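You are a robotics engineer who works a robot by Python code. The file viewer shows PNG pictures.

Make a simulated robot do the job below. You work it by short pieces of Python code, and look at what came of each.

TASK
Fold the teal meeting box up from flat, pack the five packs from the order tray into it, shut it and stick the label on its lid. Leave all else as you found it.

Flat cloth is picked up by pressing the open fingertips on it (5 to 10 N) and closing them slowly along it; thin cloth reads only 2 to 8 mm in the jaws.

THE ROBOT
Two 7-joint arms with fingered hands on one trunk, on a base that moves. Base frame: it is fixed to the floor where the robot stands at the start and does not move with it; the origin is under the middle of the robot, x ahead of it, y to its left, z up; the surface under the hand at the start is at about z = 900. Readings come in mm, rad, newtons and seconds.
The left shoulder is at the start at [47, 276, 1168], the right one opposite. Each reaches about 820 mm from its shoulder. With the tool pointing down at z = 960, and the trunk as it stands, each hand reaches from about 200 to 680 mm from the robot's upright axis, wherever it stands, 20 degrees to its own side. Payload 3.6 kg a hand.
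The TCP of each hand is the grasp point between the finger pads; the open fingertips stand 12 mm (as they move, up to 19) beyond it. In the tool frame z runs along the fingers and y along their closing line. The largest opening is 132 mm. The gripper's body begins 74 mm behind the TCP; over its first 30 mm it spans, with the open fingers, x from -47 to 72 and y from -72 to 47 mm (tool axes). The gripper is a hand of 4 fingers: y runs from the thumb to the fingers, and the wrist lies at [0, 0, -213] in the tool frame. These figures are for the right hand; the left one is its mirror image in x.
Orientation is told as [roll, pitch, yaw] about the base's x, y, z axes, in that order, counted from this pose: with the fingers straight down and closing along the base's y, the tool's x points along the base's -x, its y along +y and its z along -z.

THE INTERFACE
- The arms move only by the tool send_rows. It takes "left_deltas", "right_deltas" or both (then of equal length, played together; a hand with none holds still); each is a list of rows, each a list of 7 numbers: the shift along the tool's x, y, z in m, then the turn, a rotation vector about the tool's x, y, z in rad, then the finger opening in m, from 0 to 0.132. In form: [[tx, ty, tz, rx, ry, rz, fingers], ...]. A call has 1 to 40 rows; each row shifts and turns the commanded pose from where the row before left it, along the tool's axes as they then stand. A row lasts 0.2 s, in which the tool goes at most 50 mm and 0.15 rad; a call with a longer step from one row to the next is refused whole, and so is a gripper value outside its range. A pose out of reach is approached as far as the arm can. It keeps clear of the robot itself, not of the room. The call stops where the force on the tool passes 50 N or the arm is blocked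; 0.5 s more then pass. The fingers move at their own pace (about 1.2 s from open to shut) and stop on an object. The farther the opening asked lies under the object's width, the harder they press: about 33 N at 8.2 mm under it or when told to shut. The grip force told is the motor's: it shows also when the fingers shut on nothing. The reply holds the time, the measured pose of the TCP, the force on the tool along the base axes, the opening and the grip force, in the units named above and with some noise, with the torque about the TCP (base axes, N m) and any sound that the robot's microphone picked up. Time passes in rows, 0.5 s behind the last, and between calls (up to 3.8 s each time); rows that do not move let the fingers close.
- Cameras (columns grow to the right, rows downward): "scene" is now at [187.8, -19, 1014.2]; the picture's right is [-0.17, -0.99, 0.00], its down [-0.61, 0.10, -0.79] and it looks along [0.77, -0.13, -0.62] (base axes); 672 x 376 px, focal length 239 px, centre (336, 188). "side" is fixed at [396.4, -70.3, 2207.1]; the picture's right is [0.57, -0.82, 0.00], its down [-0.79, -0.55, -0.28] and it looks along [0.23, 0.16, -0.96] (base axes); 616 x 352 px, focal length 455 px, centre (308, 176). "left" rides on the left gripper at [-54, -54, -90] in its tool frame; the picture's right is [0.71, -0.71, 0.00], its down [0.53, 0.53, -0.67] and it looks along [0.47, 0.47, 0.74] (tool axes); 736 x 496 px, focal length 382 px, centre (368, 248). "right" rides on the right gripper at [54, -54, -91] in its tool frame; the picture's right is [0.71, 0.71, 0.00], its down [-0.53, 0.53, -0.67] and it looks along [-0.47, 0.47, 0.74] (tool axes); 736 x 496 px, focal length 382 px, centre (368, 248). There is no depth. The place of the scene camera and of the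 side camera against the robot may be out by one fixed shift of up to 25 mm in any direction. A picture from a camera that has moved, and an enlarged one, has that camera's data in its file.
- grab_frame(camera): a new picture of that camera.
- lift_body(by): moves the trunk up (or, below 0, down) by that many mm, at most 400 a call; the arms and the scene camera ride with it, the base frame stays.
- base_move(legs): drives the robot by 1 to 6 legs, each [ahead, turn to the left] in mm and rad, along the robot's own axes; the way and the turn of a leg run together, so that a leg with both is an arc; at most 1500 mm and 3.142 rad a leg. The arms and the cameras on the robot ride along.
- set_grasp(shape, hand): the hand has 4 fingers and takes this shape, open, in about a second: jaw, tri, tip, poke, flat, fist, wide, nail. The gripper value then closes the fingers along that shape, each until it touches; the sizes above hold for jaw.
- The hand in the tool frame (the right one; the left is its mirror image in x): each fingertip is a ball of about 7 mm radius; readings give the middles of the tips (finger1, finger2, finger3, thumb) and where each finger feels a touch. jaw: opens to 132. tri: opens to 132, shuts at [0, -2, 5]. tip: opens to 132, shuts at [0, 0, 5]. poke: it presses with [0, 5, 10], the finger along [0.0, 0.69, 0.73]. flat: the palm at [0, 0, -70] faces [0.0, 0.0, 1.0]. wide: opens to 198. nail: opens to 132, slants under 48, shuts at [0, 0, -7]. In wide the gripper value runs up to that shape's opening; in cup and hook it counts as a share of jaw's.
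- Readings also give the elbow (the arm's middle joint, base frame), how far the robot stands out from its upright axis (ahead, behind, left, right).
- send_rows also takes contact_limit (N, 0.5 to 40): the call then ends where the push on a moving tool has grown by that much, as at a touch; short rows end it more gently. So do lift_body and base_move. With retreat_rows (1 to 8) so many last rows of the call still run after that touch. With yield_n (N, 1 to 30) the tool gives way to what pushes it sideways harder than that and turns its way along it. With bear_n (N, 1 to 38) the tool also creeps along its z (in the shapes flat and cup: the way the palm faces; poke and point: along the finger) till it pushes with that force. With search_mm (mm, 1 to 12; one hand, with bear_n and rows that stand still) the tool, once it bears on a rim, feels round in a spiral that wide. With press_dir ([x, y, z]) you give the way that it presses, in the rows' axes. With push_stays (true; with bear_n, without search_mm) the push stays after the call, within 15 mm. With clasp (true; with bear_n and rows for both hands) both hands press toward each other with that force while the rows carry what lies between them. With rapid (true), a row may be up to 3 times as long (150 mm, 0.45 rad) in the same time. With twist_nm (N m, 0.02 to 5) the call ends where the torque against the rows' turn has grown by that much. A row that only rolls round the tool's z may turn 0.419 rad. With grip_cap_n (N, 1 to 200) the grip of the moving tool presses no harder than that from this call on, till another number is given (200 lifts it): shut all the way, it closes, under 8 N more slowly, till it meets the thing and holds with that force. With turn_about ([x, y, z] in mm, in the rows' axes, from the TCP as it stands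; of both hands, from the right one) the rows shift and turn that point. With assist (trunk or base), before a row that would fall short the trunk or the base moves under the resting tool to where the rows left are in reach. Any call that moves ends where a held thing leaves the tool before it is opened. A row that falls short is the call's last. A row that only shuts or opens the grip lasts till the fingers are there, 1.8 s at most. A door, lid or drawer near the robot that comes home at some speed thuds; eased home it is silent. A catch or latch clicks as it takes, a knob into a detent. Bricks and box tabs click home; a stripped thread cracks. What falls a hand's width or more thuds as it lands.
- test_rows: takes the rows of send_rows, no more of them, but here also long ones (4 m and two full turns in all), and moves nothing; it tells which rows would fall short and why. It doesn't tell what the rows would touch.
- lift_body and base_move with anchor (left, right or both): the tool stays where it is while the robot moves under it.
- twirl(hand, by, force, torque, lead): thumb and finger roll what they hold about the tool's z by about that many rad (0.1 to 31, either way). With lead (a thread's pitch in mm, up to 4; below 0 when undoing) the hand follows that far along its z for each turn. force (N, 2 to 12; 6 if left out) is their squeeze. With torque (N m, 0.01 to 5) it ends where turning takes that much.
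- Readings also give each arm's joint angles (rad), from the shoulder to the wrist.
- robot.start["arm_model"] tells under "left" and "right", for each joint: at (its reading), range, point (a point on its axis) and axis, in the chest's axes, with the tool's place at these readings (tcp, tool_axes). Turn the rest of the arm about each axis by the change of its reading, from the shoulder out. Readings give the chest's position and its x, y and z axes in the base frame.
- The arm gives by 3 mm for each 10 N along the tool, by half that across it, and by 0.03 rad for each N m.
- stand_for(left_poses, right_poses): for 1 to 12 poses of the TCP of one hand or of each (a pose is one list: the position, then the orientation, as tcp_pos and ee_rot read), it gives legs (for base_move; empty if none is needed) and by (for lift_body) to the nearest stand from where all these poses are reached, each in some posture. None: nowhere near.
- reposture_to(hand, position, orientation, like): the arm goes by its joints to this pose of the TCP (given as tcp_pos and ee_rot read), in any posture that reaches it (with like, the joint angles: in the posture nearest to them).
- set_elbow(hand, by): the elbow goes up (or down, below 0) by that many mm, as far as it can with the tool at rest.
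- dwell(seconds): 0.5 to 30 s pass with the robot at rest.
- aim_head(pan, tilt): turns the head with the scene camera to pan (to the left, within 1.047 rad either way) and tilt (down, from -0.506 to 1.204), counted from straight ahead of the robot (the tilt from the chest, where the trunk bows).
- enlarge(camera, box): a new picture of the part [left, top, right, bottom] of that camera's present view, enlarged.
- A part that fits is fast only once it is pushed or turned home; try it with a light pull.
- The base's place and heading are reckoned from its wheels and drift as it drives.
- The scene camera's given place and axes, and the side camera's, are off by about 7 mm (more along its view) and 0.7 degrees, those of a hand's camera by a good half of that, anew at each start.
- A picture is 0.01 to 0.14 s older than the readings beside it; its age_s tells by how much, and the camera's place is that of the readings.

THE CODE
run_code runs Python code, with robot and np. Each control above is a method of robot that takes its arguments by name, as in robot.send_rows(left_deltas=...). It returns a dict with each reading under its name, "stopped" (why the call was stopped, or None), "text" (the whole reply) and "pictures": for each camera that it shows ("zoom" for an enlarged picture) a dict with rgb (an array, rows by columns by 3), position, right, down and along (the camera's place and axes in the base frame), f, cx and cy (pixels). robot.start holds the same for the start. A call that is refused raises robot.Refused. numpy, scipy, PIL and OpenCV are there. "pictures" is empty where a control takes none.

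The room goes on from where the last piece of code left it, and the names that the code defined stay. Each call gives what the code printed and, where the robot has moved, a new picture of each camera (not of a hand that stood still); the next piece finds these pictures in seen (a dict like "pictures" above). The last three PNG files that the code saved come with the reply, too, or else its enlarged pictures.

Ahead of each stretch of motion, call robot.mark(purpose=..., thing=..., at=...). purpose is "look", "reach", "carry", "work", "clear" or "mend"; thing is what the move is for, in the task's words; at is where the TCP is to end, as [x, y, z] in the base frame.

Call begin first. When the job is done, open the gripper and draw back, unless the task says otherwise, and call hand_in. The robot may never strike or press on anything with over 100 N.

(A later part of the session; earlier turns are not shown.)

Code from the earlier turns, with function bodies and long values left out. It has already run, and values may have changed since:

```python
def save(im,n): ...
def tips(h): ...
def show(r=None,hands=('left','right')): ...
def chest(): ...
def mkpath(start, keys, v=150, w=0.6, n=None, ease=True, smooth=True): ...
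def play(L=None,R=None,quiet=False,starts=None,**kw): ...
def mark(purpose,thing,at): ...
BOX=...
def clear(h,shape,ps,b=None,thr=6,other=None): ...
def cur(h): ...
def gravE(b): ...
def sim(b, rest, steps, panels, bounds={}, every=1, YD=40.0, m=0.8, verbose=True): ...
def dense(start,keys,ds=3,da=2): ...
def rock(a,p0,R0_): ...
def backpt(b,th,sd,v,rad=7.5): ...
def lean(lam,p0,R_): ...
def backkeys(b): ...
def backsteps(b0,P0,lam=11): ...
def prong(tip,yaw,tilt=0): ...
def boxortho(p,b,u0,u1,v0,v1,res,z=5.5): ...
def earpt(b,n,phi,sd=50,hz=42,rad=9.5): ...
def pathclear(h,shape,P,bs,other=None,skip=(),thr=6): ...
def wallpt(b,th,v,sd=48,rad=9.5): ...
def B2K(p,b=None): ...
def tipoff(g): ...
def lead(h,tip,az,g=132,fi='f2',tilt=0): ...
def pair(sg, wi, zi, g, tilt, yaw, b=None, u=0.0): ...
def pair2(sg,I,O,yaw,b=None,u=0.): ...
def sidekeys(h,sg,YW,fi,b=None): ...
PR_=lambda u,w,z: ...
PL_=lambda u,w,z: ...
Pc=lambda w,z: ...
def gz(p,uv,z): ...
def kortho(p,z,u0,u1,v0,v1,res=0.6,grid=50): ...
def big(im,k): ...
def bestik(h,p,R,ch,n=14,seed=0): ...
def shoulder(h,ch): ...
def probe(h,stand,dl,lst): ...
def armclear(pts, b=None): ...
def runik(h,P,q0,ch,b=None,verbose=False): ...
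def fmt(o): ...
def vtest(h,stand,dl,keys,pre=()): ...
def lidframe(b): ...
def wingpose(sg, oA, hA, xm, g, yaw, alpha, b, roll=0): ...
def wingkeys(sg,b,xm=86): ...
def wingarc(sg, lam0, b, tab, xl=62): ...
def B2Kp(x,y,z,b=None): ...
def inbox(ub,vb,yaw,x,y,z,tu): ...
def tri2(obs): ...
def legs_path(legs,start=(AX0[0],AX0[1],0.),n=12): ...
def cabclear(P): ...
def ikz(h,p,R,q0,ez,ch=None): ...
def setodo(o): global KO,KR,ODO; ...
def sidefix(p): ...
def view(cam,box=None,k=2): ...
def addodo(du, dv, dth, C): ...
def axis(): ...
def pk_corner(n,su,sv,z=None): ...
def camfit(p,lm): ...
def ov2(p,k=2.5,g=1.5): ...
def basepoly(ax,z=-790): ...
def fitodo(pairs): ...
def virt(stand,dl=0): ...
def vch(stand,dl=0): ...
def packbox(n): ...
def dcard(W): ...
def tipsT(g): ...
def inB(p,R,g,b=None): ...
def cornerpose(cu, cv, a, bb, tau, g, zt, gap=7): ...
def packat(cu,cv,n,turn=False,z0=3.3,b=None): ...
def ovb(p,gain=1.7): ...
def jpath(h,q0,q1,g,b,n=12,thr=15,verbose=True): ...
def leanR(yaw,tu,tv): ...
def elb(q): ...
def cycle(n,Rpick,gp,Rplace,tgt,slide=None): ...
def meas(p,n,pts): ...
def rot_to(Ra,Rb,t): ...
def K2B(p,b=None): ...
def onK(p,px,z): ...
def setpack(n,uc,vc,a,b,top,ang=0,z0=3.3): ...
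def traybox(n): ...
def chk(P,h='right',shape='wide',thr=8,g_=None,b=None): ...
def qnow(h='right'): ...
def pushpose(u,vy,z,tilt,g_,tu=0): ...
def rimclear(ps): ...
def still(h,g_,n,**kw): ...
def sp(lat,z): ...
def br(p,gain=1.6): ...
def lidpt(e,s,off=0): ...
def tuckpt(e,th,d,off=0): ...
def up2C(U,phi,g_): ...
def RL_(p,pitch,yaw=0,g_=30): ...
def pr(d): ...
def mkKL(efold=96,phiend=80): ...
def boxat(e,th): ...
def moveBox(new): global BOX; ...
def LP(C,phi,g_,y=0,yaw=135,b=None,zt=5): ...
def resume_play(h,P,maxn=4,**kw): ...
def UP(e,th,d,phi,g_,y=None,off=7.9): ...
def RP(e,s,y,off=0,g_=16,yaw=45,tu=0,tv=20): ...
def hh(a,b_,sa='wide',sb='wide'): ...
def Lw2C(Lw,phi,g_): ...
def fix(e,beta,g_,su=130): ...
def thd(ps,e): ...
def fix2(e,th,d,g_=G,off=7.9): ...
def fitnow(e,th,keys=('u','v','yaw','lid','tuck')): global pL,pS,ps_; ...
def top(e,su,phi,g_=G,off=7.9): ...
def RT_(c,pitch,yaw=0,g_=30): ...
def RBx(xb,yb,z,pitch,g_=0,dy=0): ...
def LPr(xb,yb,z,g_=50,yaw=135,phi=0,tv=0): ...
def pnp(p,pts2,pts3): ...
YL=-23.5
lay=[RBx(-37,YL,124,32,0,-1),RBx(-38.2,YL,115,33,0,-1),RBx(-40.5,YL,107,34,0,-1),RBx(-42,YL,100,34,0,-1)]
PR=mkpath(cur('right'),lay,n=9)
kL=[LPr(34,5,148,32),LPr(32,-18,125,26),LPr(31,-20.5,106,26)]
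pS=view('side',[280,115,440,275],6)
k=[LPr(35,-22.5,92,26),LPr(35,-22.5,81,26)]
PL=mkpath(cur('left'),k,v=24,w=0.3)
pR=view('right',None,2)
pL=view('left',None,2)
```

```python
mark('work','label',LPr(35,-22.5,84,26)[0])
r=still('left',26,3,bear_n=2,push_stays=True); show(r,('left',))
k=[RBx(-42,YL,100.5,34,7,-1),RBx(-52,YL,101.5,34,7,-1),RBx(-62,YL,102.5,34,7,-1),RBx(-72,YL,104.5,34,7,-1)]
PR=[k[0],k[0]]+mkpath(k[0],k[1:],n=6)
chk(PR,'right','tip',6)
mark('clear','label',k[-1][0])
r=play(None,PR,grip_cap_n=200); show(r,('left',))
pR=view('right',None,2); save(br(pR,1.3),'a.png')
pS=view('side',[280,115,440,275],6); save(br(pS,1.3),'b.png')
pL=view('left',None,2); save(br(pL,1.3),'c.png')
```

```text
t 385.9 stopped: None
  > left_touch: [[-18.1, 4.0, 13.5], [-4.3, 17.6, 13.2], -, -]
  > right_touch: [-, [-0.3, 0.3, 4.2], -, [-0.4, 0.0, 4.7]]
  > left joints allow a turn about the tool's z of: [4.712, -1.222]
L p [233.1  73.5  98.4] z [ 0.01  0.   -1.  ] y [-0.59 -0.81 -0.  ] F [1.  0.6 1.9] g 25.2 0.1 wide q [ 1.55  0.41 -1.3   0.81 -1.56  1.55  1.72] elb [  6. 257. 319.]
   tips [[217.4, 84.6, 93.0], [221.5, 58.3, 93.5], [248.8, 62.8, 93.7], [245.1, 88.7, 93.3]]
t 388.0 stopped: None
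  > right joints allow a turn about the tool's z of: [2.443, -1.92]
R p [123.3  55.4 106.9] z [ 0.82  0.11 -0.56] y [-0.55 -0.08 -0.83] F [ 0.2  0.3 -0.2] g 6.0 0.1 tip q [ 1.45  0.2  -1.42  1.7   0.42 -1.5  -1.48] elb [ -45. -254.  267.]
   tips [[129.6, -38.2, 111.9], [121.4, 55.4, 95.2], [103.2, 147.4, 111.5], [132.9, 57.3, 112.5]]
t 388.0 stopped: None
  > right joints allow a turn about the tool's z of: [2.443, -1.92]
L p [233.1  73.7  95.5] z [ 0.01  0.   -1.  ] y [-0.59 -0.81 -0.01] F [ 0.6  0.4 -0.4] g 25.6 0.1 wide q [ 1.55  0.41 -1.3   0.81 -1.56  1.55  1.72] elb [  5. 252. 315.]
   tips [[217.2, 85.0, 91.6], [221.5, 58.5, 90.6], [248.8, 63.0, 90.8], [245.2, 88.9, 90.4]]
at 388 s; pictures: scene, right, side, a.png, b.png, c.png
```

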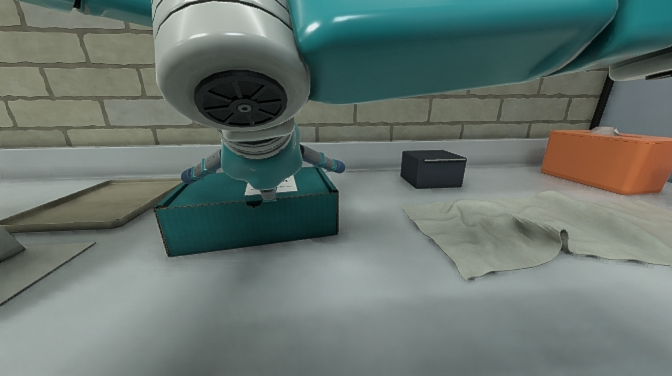

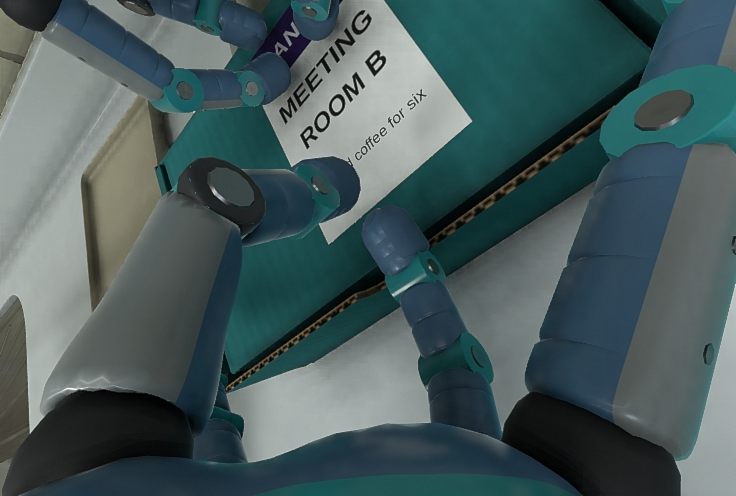

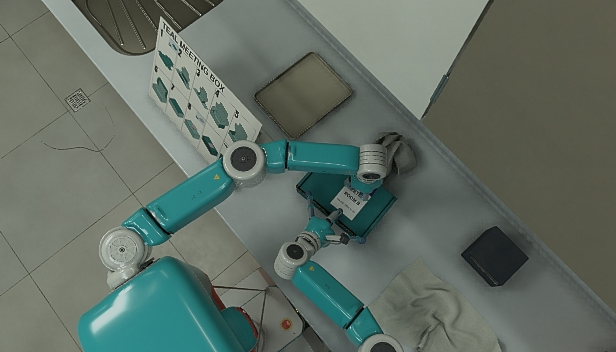

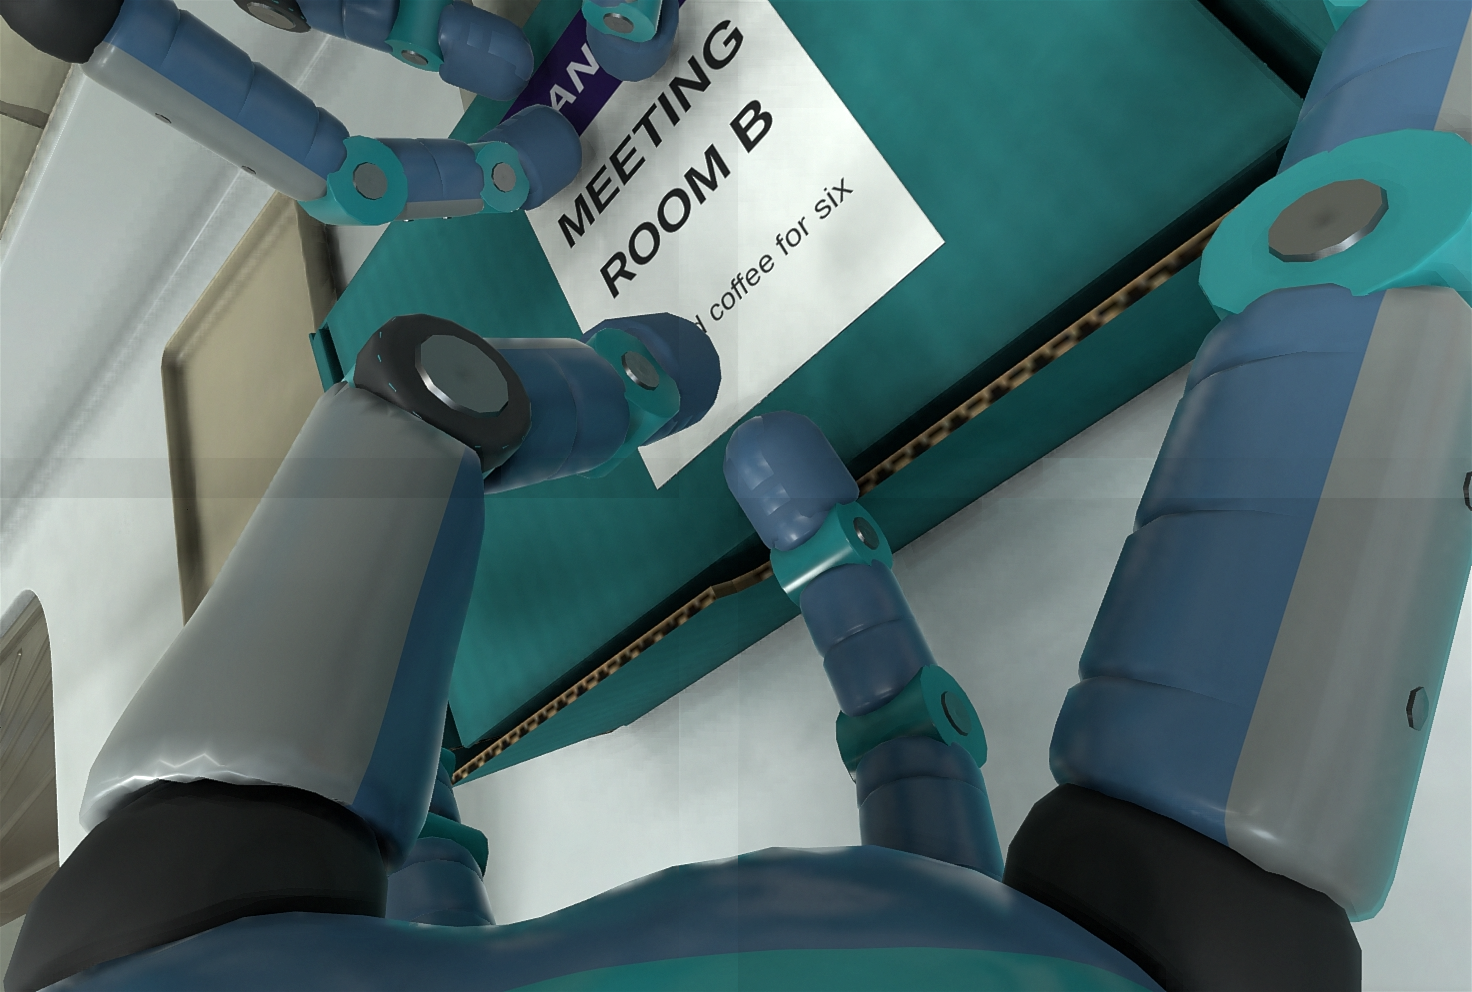

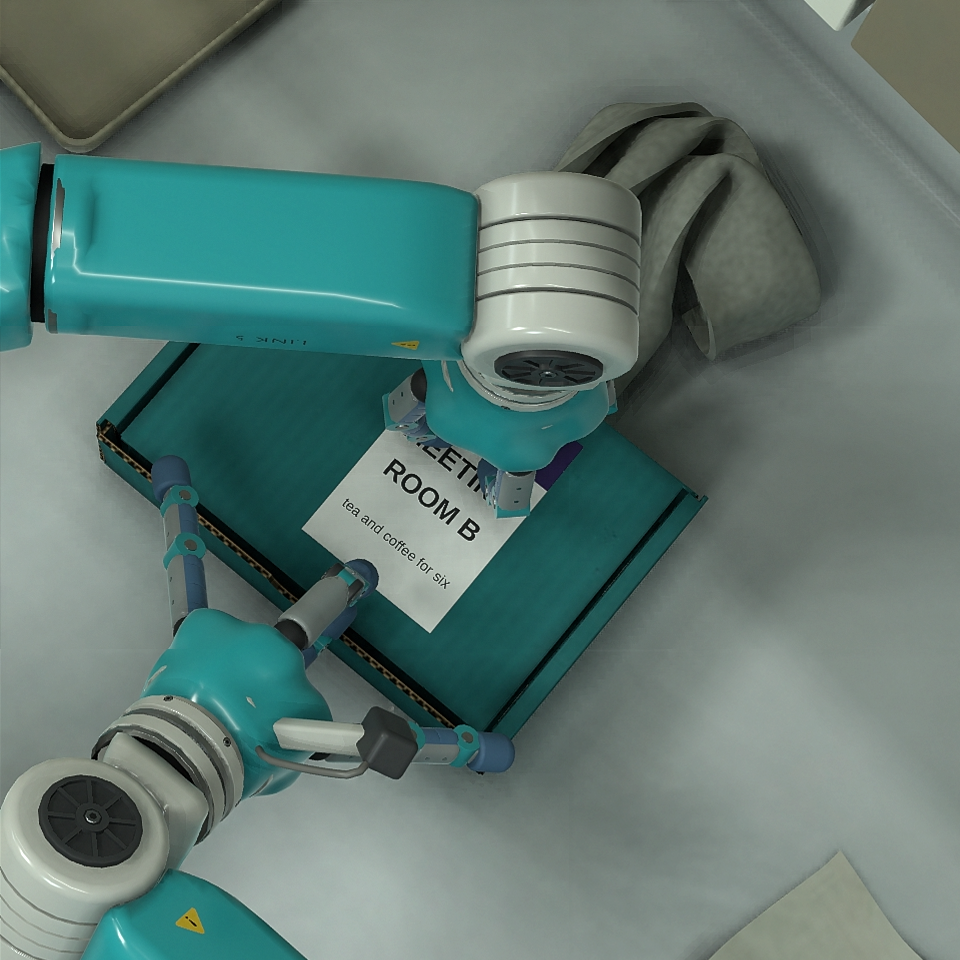

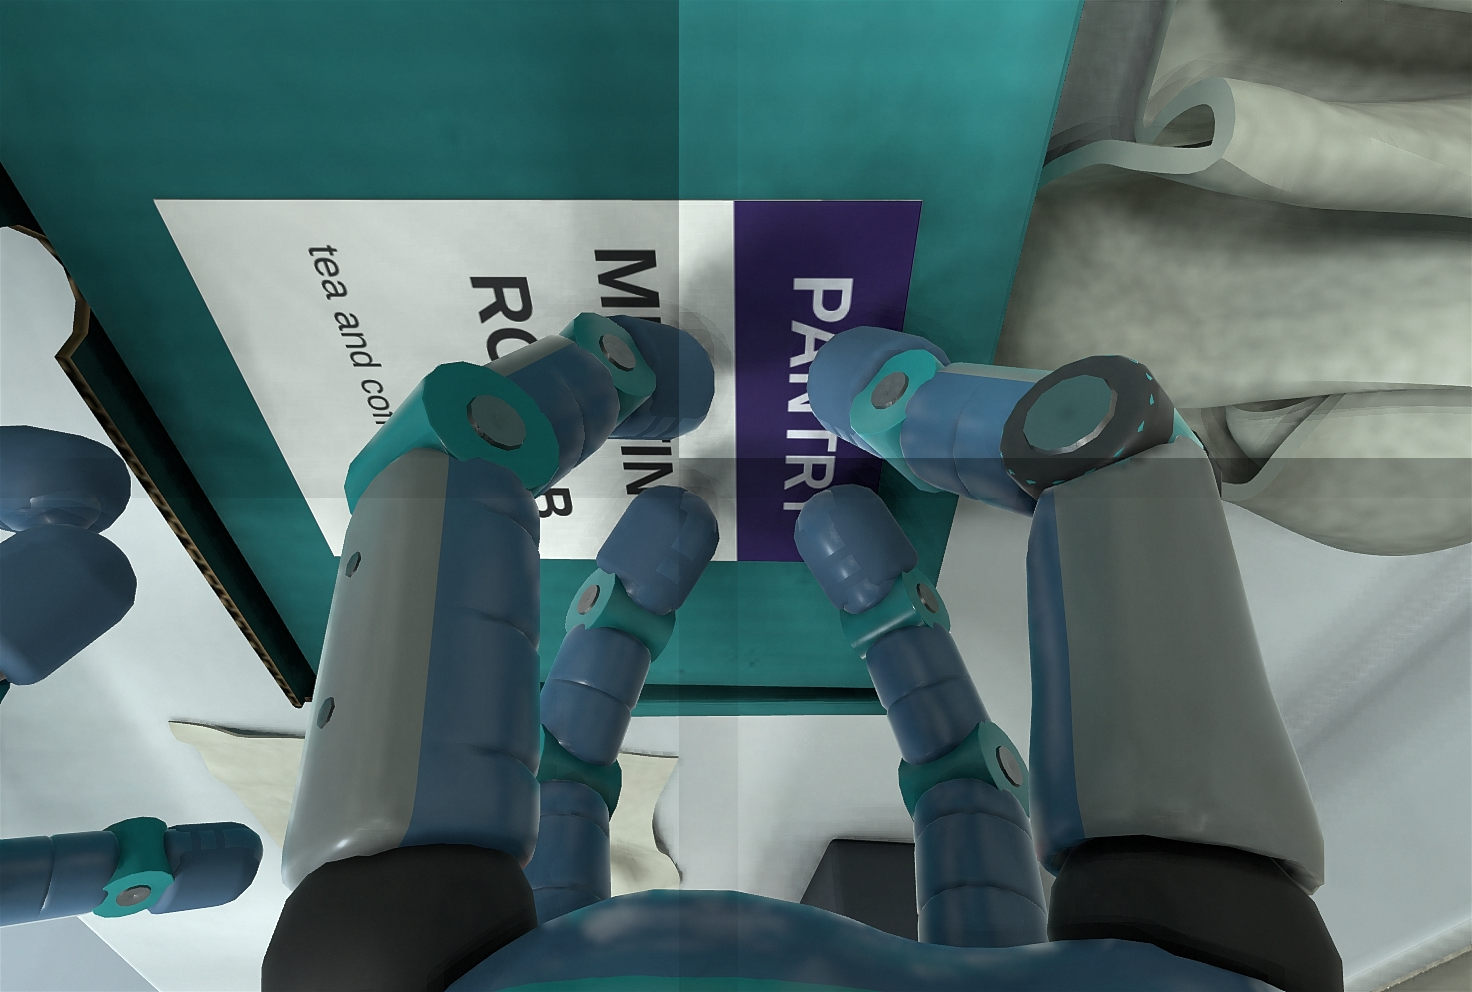

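```python
zl=lambda xb: 77.3-(76-xb)*0.033
print('FL',K2B(onK(pL,(922,201),77)).round(1),'NL',K2B(onK(pL,(153,199),74)).round(1))
for nm,uv,z_ in [('NL',(302,530),74),('NR',(430,633),74),('FR',(583,447),77)]: print(nm,K2B(onK(pS,uv,z_)).round(1))
print(tri2([(pL,(153,199)),(pS,(302,530)),(pR,(657,489))]), tri2([(pS,(430,633)),(pR,(945,243))]))
brace=RBx(-94,-22,58,28,7,-1)
for g_ in [26,50,60]:
  for xb in [-20,-28,-35]:
    print(g_,xb,hh(LPr(xb,-22,81,g_),brace,'wide','tip'))
print(clear('right','tip',brace,BOX,thr=10))
z1=view('left',[60,80,200,160],6); save(br(z1,1.2),'a.png')
z2=view('scene',[220,160,320,210],10); save(br(z2,1.2),'b.png')
```

```text
FL [58.4 12.3 77. ] NL [-53.   12.8  74. ]
NL [-56.5  14.   74. ]
NR [-56.2 -61.4  74. ]
FR [ 57.7 -61.4  77. ]
(array([137.59,  95.59,  73.44]), [2.4, 0.9, 2.0]) (array([148.15,  21.32,  76.12]), [0.6, 0.6])
26 -20 (40, 'f2d', 'thd')
26 -28 (33, 'f1d', 'thd')
26 -35 (27, 'f2d', 'thd')
50 -20 (37, 'f2T', 'thT')
50 -28 (30, 'f2T', 'thd')
50 -35 (24, 'f2T', 'thd')
60 -20 (35, 'f2T', 'thT')
60 -28 (29, 'f2T', 'thd')
60 -35 (24, 'f2T', 'thd')
[('f2T', 'front', 8.2), ('thT', 'front', -3.4), ('thT', 'lid', 7.1), ('thT', 'tuck', 5.5)]
at 388 s; pictures: a.png, b.png
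```

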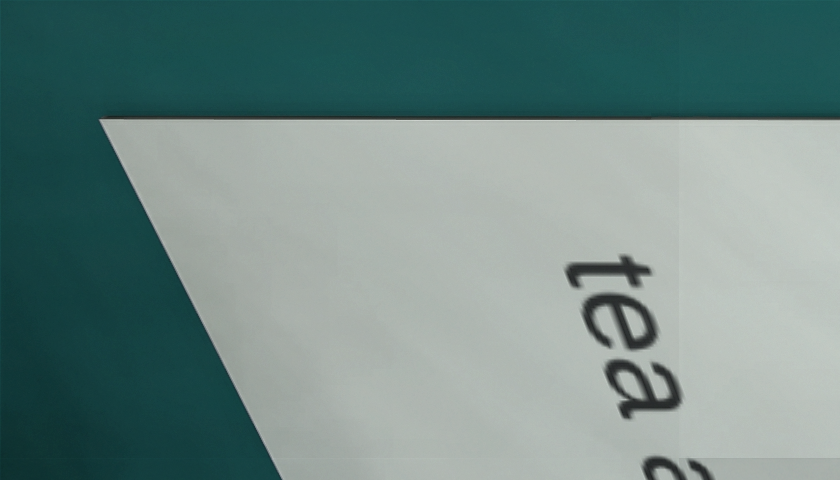

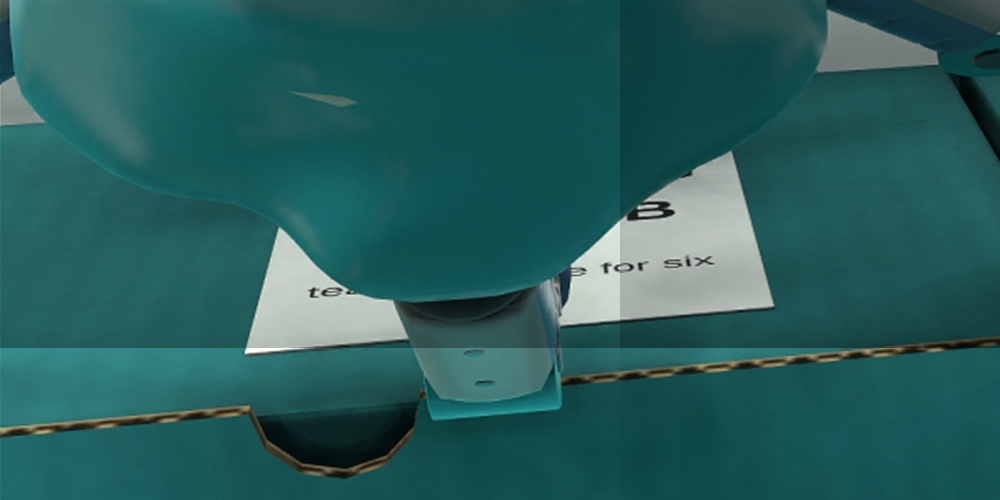

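```python
BOX['front']=87
kR=[RBx(-92,-24,101,33,7,-1),RBx(-103,-25,80,31,7,-1),RBx(-101,-26,60,29,7,-1),RBx(-97,-26,54,28,7,-1)]
PR=mkpath(cur('right'),kR,n=7)
chk(PR,'right','tip',6)
print(pr(runik('right',PR,qnow('right'),chest(),BOX)[1]))
mark('reach','meeting box',kR[-1][0])
r=play(None,PR); show(r,('left',))
mark('work','label',LPr(35,-22.5,84,26)[0])
r=still('left',26,6,bear_n=7); show(r,('left',))
pL=view('left',None,2); save(br(pL,1.3),'c.png')
pS=view('side',[280,115,440,275],6); save(br(pS,1.3),'b.png')
z1=view('left',[60,80,200,160],6); save(br(z1,1.2),'a.png')
```

```text
5 [95. 48. 61.] [('thT', 'front', 5.9)]
6 [99. 49. 56.] [('thT', 'front', 2.7)]
{'err': 0.0, 'ea': 0.0, 'marg': 0.43, 'j': 6.0, 'at': [93.0, 49.0, 85.0], 'card': 266.0, 'lid': 184.0, 'ez': 228.0}
t 389.9 stopped: None
  > right joints allow a turn about the tool's z of: [2.443, -1.571]
R p [97.9 48.9 56.2] z [ 0.87  0.13 -0.47] y [-0.47 -0.07 -0.88] F [-0.5 -0.1 -0.6] g 6.0 0.0 tip q [ 1.36  0.17 -1.57  1.75  0.19 -1.54 -1.34] elb [ -52. -257.  230.]
   tips [[104.4, -44.8, 60.2], [97.2, 49.1, 44.4], [78.1, 141.0, 59.8], [106.9, 50.8, 62.7]]
t 389.9 stopped: None
  > right joints allow a turn about the tool's z of: [2.443, -1.571]
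L p [233.6  73.5  90.7] z [ 0.01  0.   -1.  ] y [-0.59 -0.81 -0.01] F [-0.2 -1.6  0.7] g 25.6 0.0 wide q [ 1.54  0.4  -1.3   0.81 -1.56  1.54  1.72] elb [  8. 251. 315.]
   tips [[217.7, 84.8, 86.8], [222.0, 58.3, 85.8], [249.3, 62.8, 86.0], [245.6, 88.7, 85.6]]
t 391.3 stopped: None
  > left_touch: [-, -, [18.1, -2.3, 13.4], [3.4, -21.1, 12.1]]
  > left joints allow a turn about the tool's z of: [4.712, -1.222]
L p [233.1  73.5  86.8] z [ 0.01  0.01 -1.  ] y [-0.59 -0.81 -0.01] F [0.6 0.8 5.5] g 25.9 0.1 wide q [ 1.54  0.41 -1.3   0.82 -1.57  1.53  1.72] elb [  7. 259. 315.]
   tips [[217.2, 84.8, 82.9], [221.5, 58.3, 81.8], [248.8, 62.8, 82.1], [244.3, 89.8, 82.5]]
at 391 s; pictures: scene, right, left, side, c.png, b.png, a.png
```

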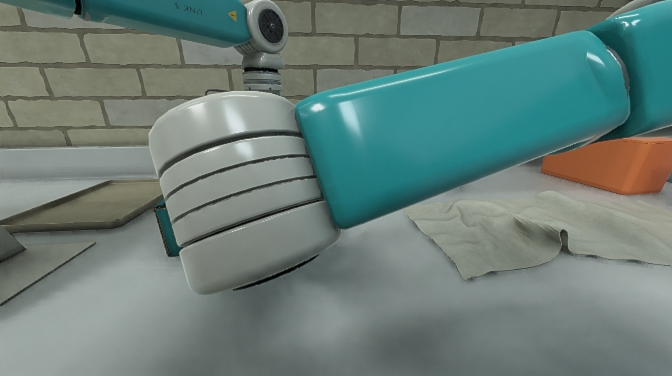

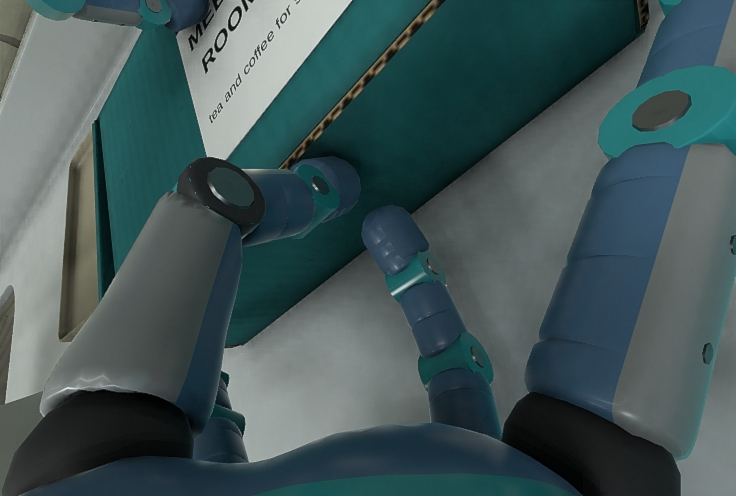

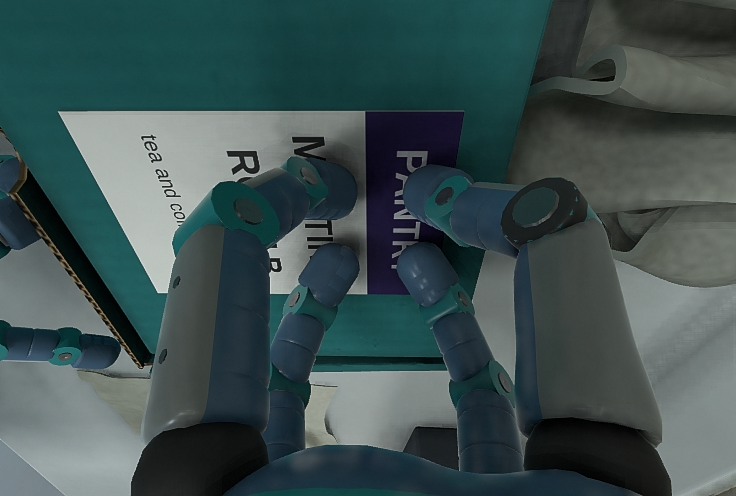

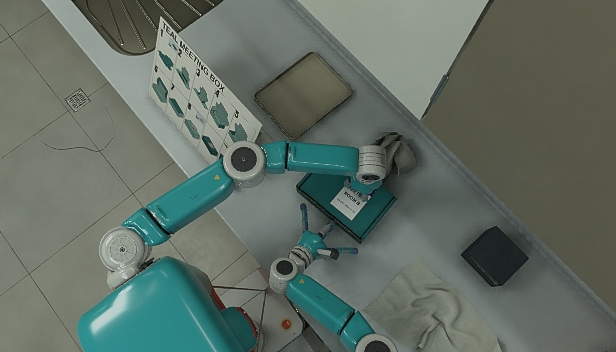

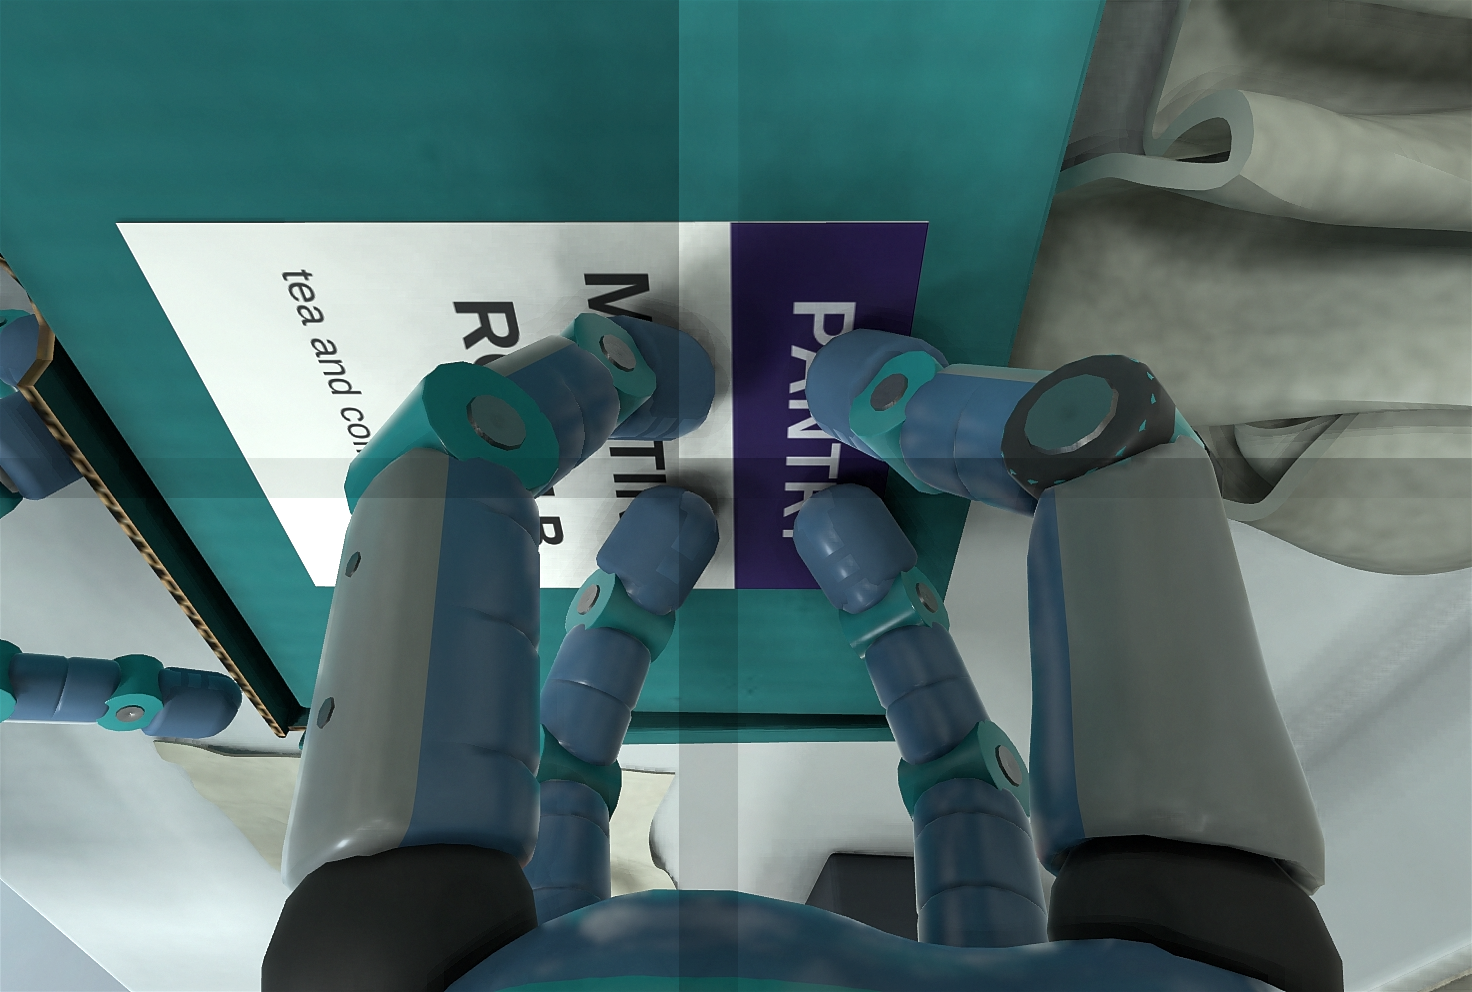

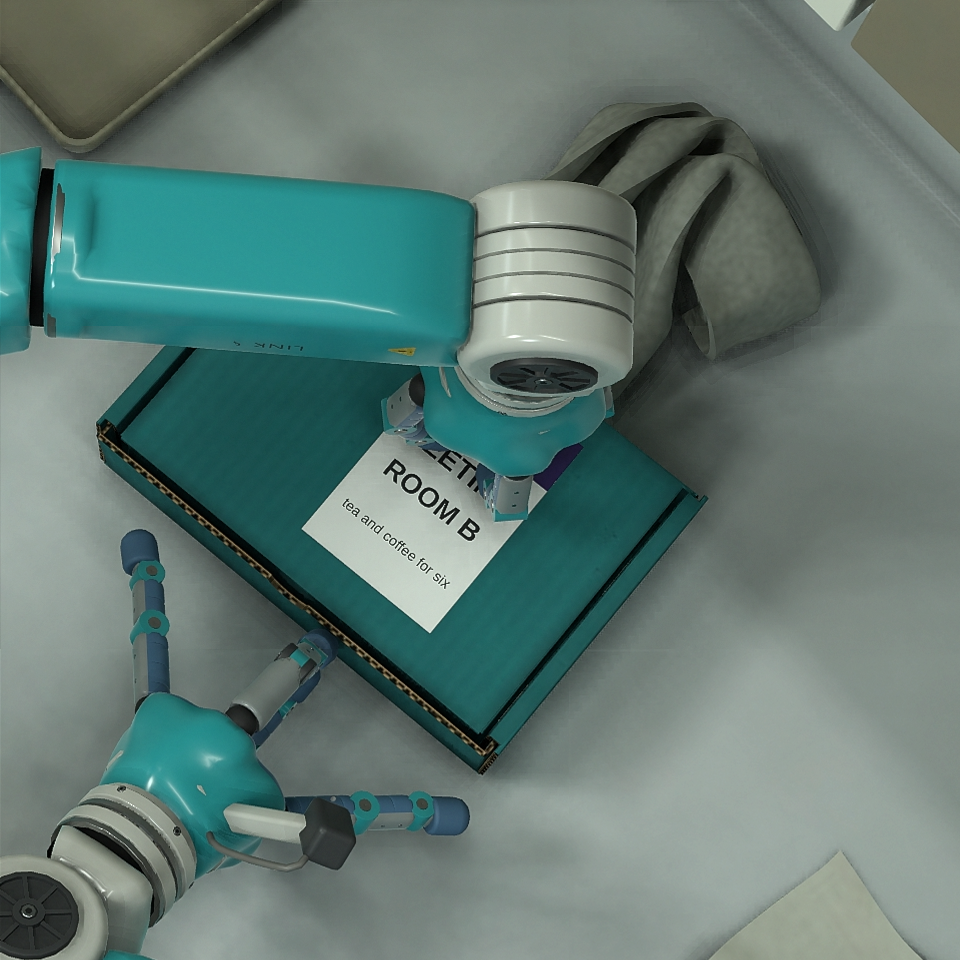

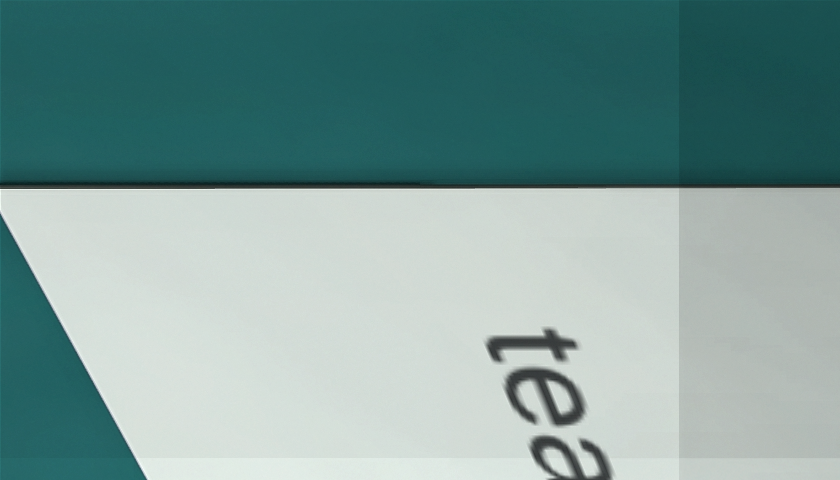

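```python
p,R_,g_=cur('left'); zc=K2B(p)[2]-5
print(K2B(p))
k=[LPr(0,-23,zc-0.8,26)]
PL=mkpath(cur('left'),k,v=30,w=0.3)
mark('work','label',k[-1][0])
r=play(PL,None,bear_n=4.5); show(r,('right',))
pL=view('left',None,2); save(br(pL,1.3),'c.png')
pS=view('side',[280,115,440,275],6); save(br(pS,1.3),'b.png')
```

```text
[ 35.22 -22.86  85.15]
t 393.0 stopped: None
  > left_touch: [-, -, [20.3, -4.4, 12.8], [2.6, -20.3, 12.8]]
  > left joints allow a turn about the tool's z of: [4.887, -1.047]
L p [199.9  67.5  87.5] z [ 0.   -0.01 -1.  ] y [-0.59 -0.81  0.  ] F [ 1.8 -0.3  5.8] g 25.8 0.0 wide q [ 1.51  0.5  -1.3   1.07 -1.56  1.53  1.89] elb [  7. 285. 315.]
   tips [[184.0, 78.7, 83.6], [188.4, 52.2, 82.8], [216.5, 56.6, 82.2], [212.1, 83.6, 82.4]]
t 393.0 stopped: None
  > left_touch: [-, -, [20.3, -4.4, 12.8], [2.6, -20.3, 12.8]]
  > left joints allow a turn about the tool's z of: [4.887, -1.047]
R p [97.8 47.9 56.8] z [ 0.87  0.13 -0.47] y [-0.47 -0.07 -0.88] F [-0.4 -0.1  0.1] g 6.0 0.1 tip q [ 1.36  0.18 -1.57  1.75  0.19 -1.54 -1.34] elb [ -52. -257.  230.]
   tips [[104.2, -45.7, 60.8], [97.1, 48.2, 45.0], [78.2, 140.1, 60.4], [106.8, 49.8, 63.3]]
at 393 s; pictures: scene, left, side, c.png, b.png
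```

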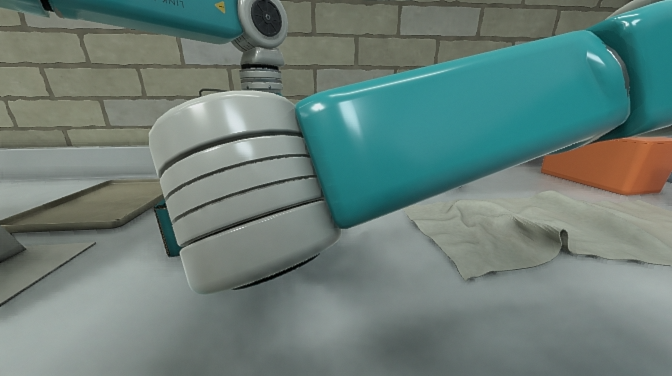

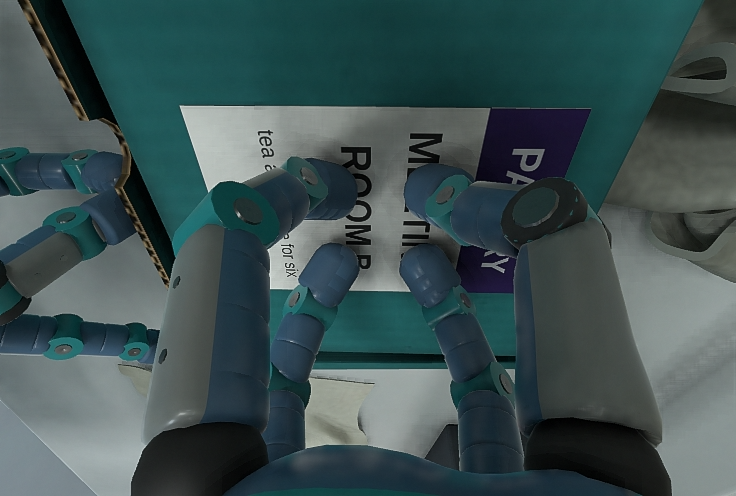

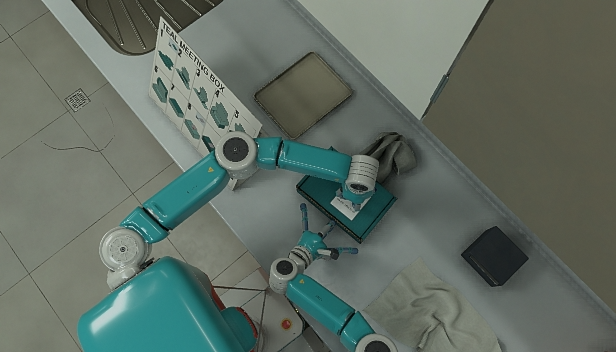

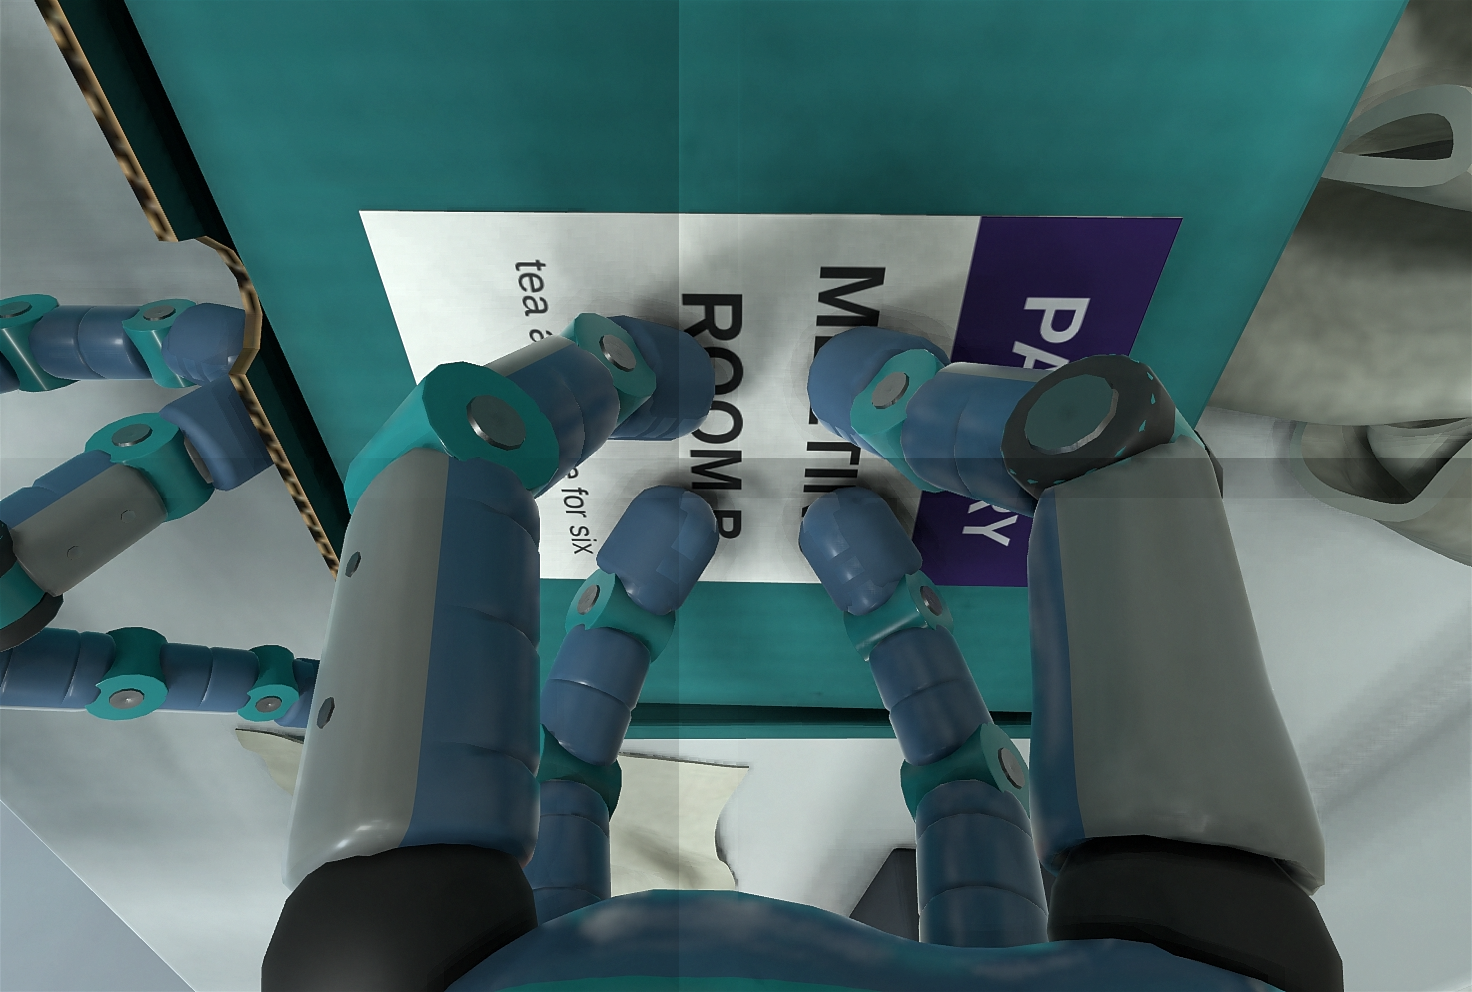

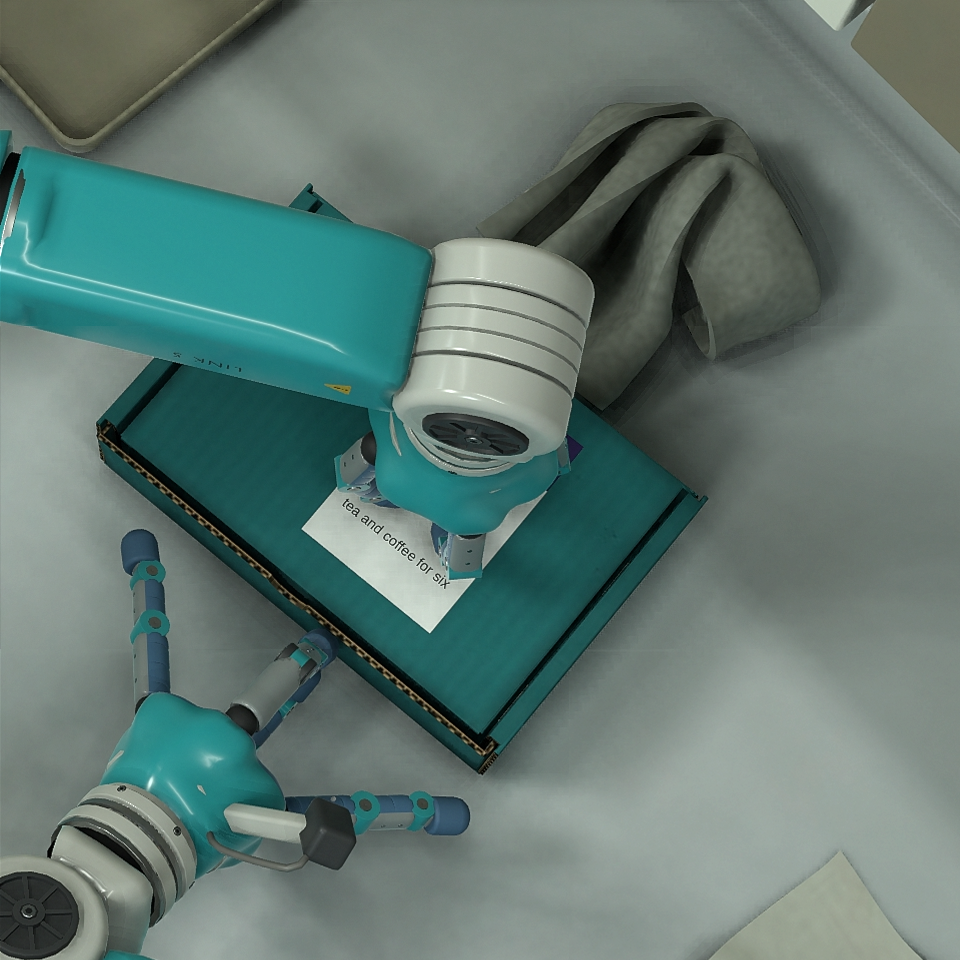

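```python
p,R_,g_=cur('left'); zc=K2B(p)[2]-5
k=[LPr(-23,-23.5,zc-0.8,58,phi=2.5)]
PL=mkpath(cur('left'),k,n=7)
print([round(x_[2]) for x_ in PL])
r=play(PL+[PL[-1]]*3,None,bear_n=5); show(r,('right',))
print([K2B(t).round(1) for t in tips('left')])
pL=view('left',None,2); save(br(pL,1.3),'c.png')
pS=view('side',[280,115,440,275],6); save(br(pS,1.3),'b.png')
```

```text
[29, 34, 39, 45, 50, 55, 58]
t 395.5 stopped: None
  > left_touch: [[-29.3, 0.9, 12.1], [-2.0, 29.1, 12.1], [29.9, 0.8, 13.9], [-2.6, -33.6, 12.1]]
  > left joints allow a turn about the tool's z of: [4.887, -0.873]
L p [172.6  63.1  84.6] z [ 0.04  0.   -1.  ] y [-0.59 -0.81 -0.03] F [1.3 0.4 6.3] g 50.9 0.2 wide q [ 1.5   0.56 -1.31  1.28 -1.6   1.5   2.03] elb [  4. 305. 312.]
   tips [[148.9, 79.9, 79.3], [156.1, 39.4, 80.8], [197.4, 44.3, 80.5], [191.3, 88.8, 81.1]]
t 395.5 stopped: None
  > left_touch: [[-29.3, 0.9, 12.1], [-2.0, 29.1, 12.1], [29.9, 0.8, 13.9], [-2.6, -33.6, 12.1]]
  > left joints allow a turn about the tool's z of: [4.887, -0.873]
R p [96.7 48.5 58.1] z [ 0.87  0.13 -0.47] y [-0.47 -0.07 -0.88] F [-0.3 -0.2 -0.8] g 6.0 0.1 tip q [ 1.36  0.18 -1.57  1.75  0.2  -1.54 -1.34] elb [ -52. -257.  230.]
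   tips [[103.0, -45.2, 62.1], [96.0, 48.7, 46.3], [77.1, 140.6, 61.7], [105.7, 50.4, 64.6]]
[array([-46.8,  -3.2,  79.3]), array([-46.1, -44.3,  80.8]), array([ -4.5, -46. ,  80.5]), array([-3.5, -1. , 81.1])]
at 396 s; pictures: scene, left, side, c.png, b.png
```

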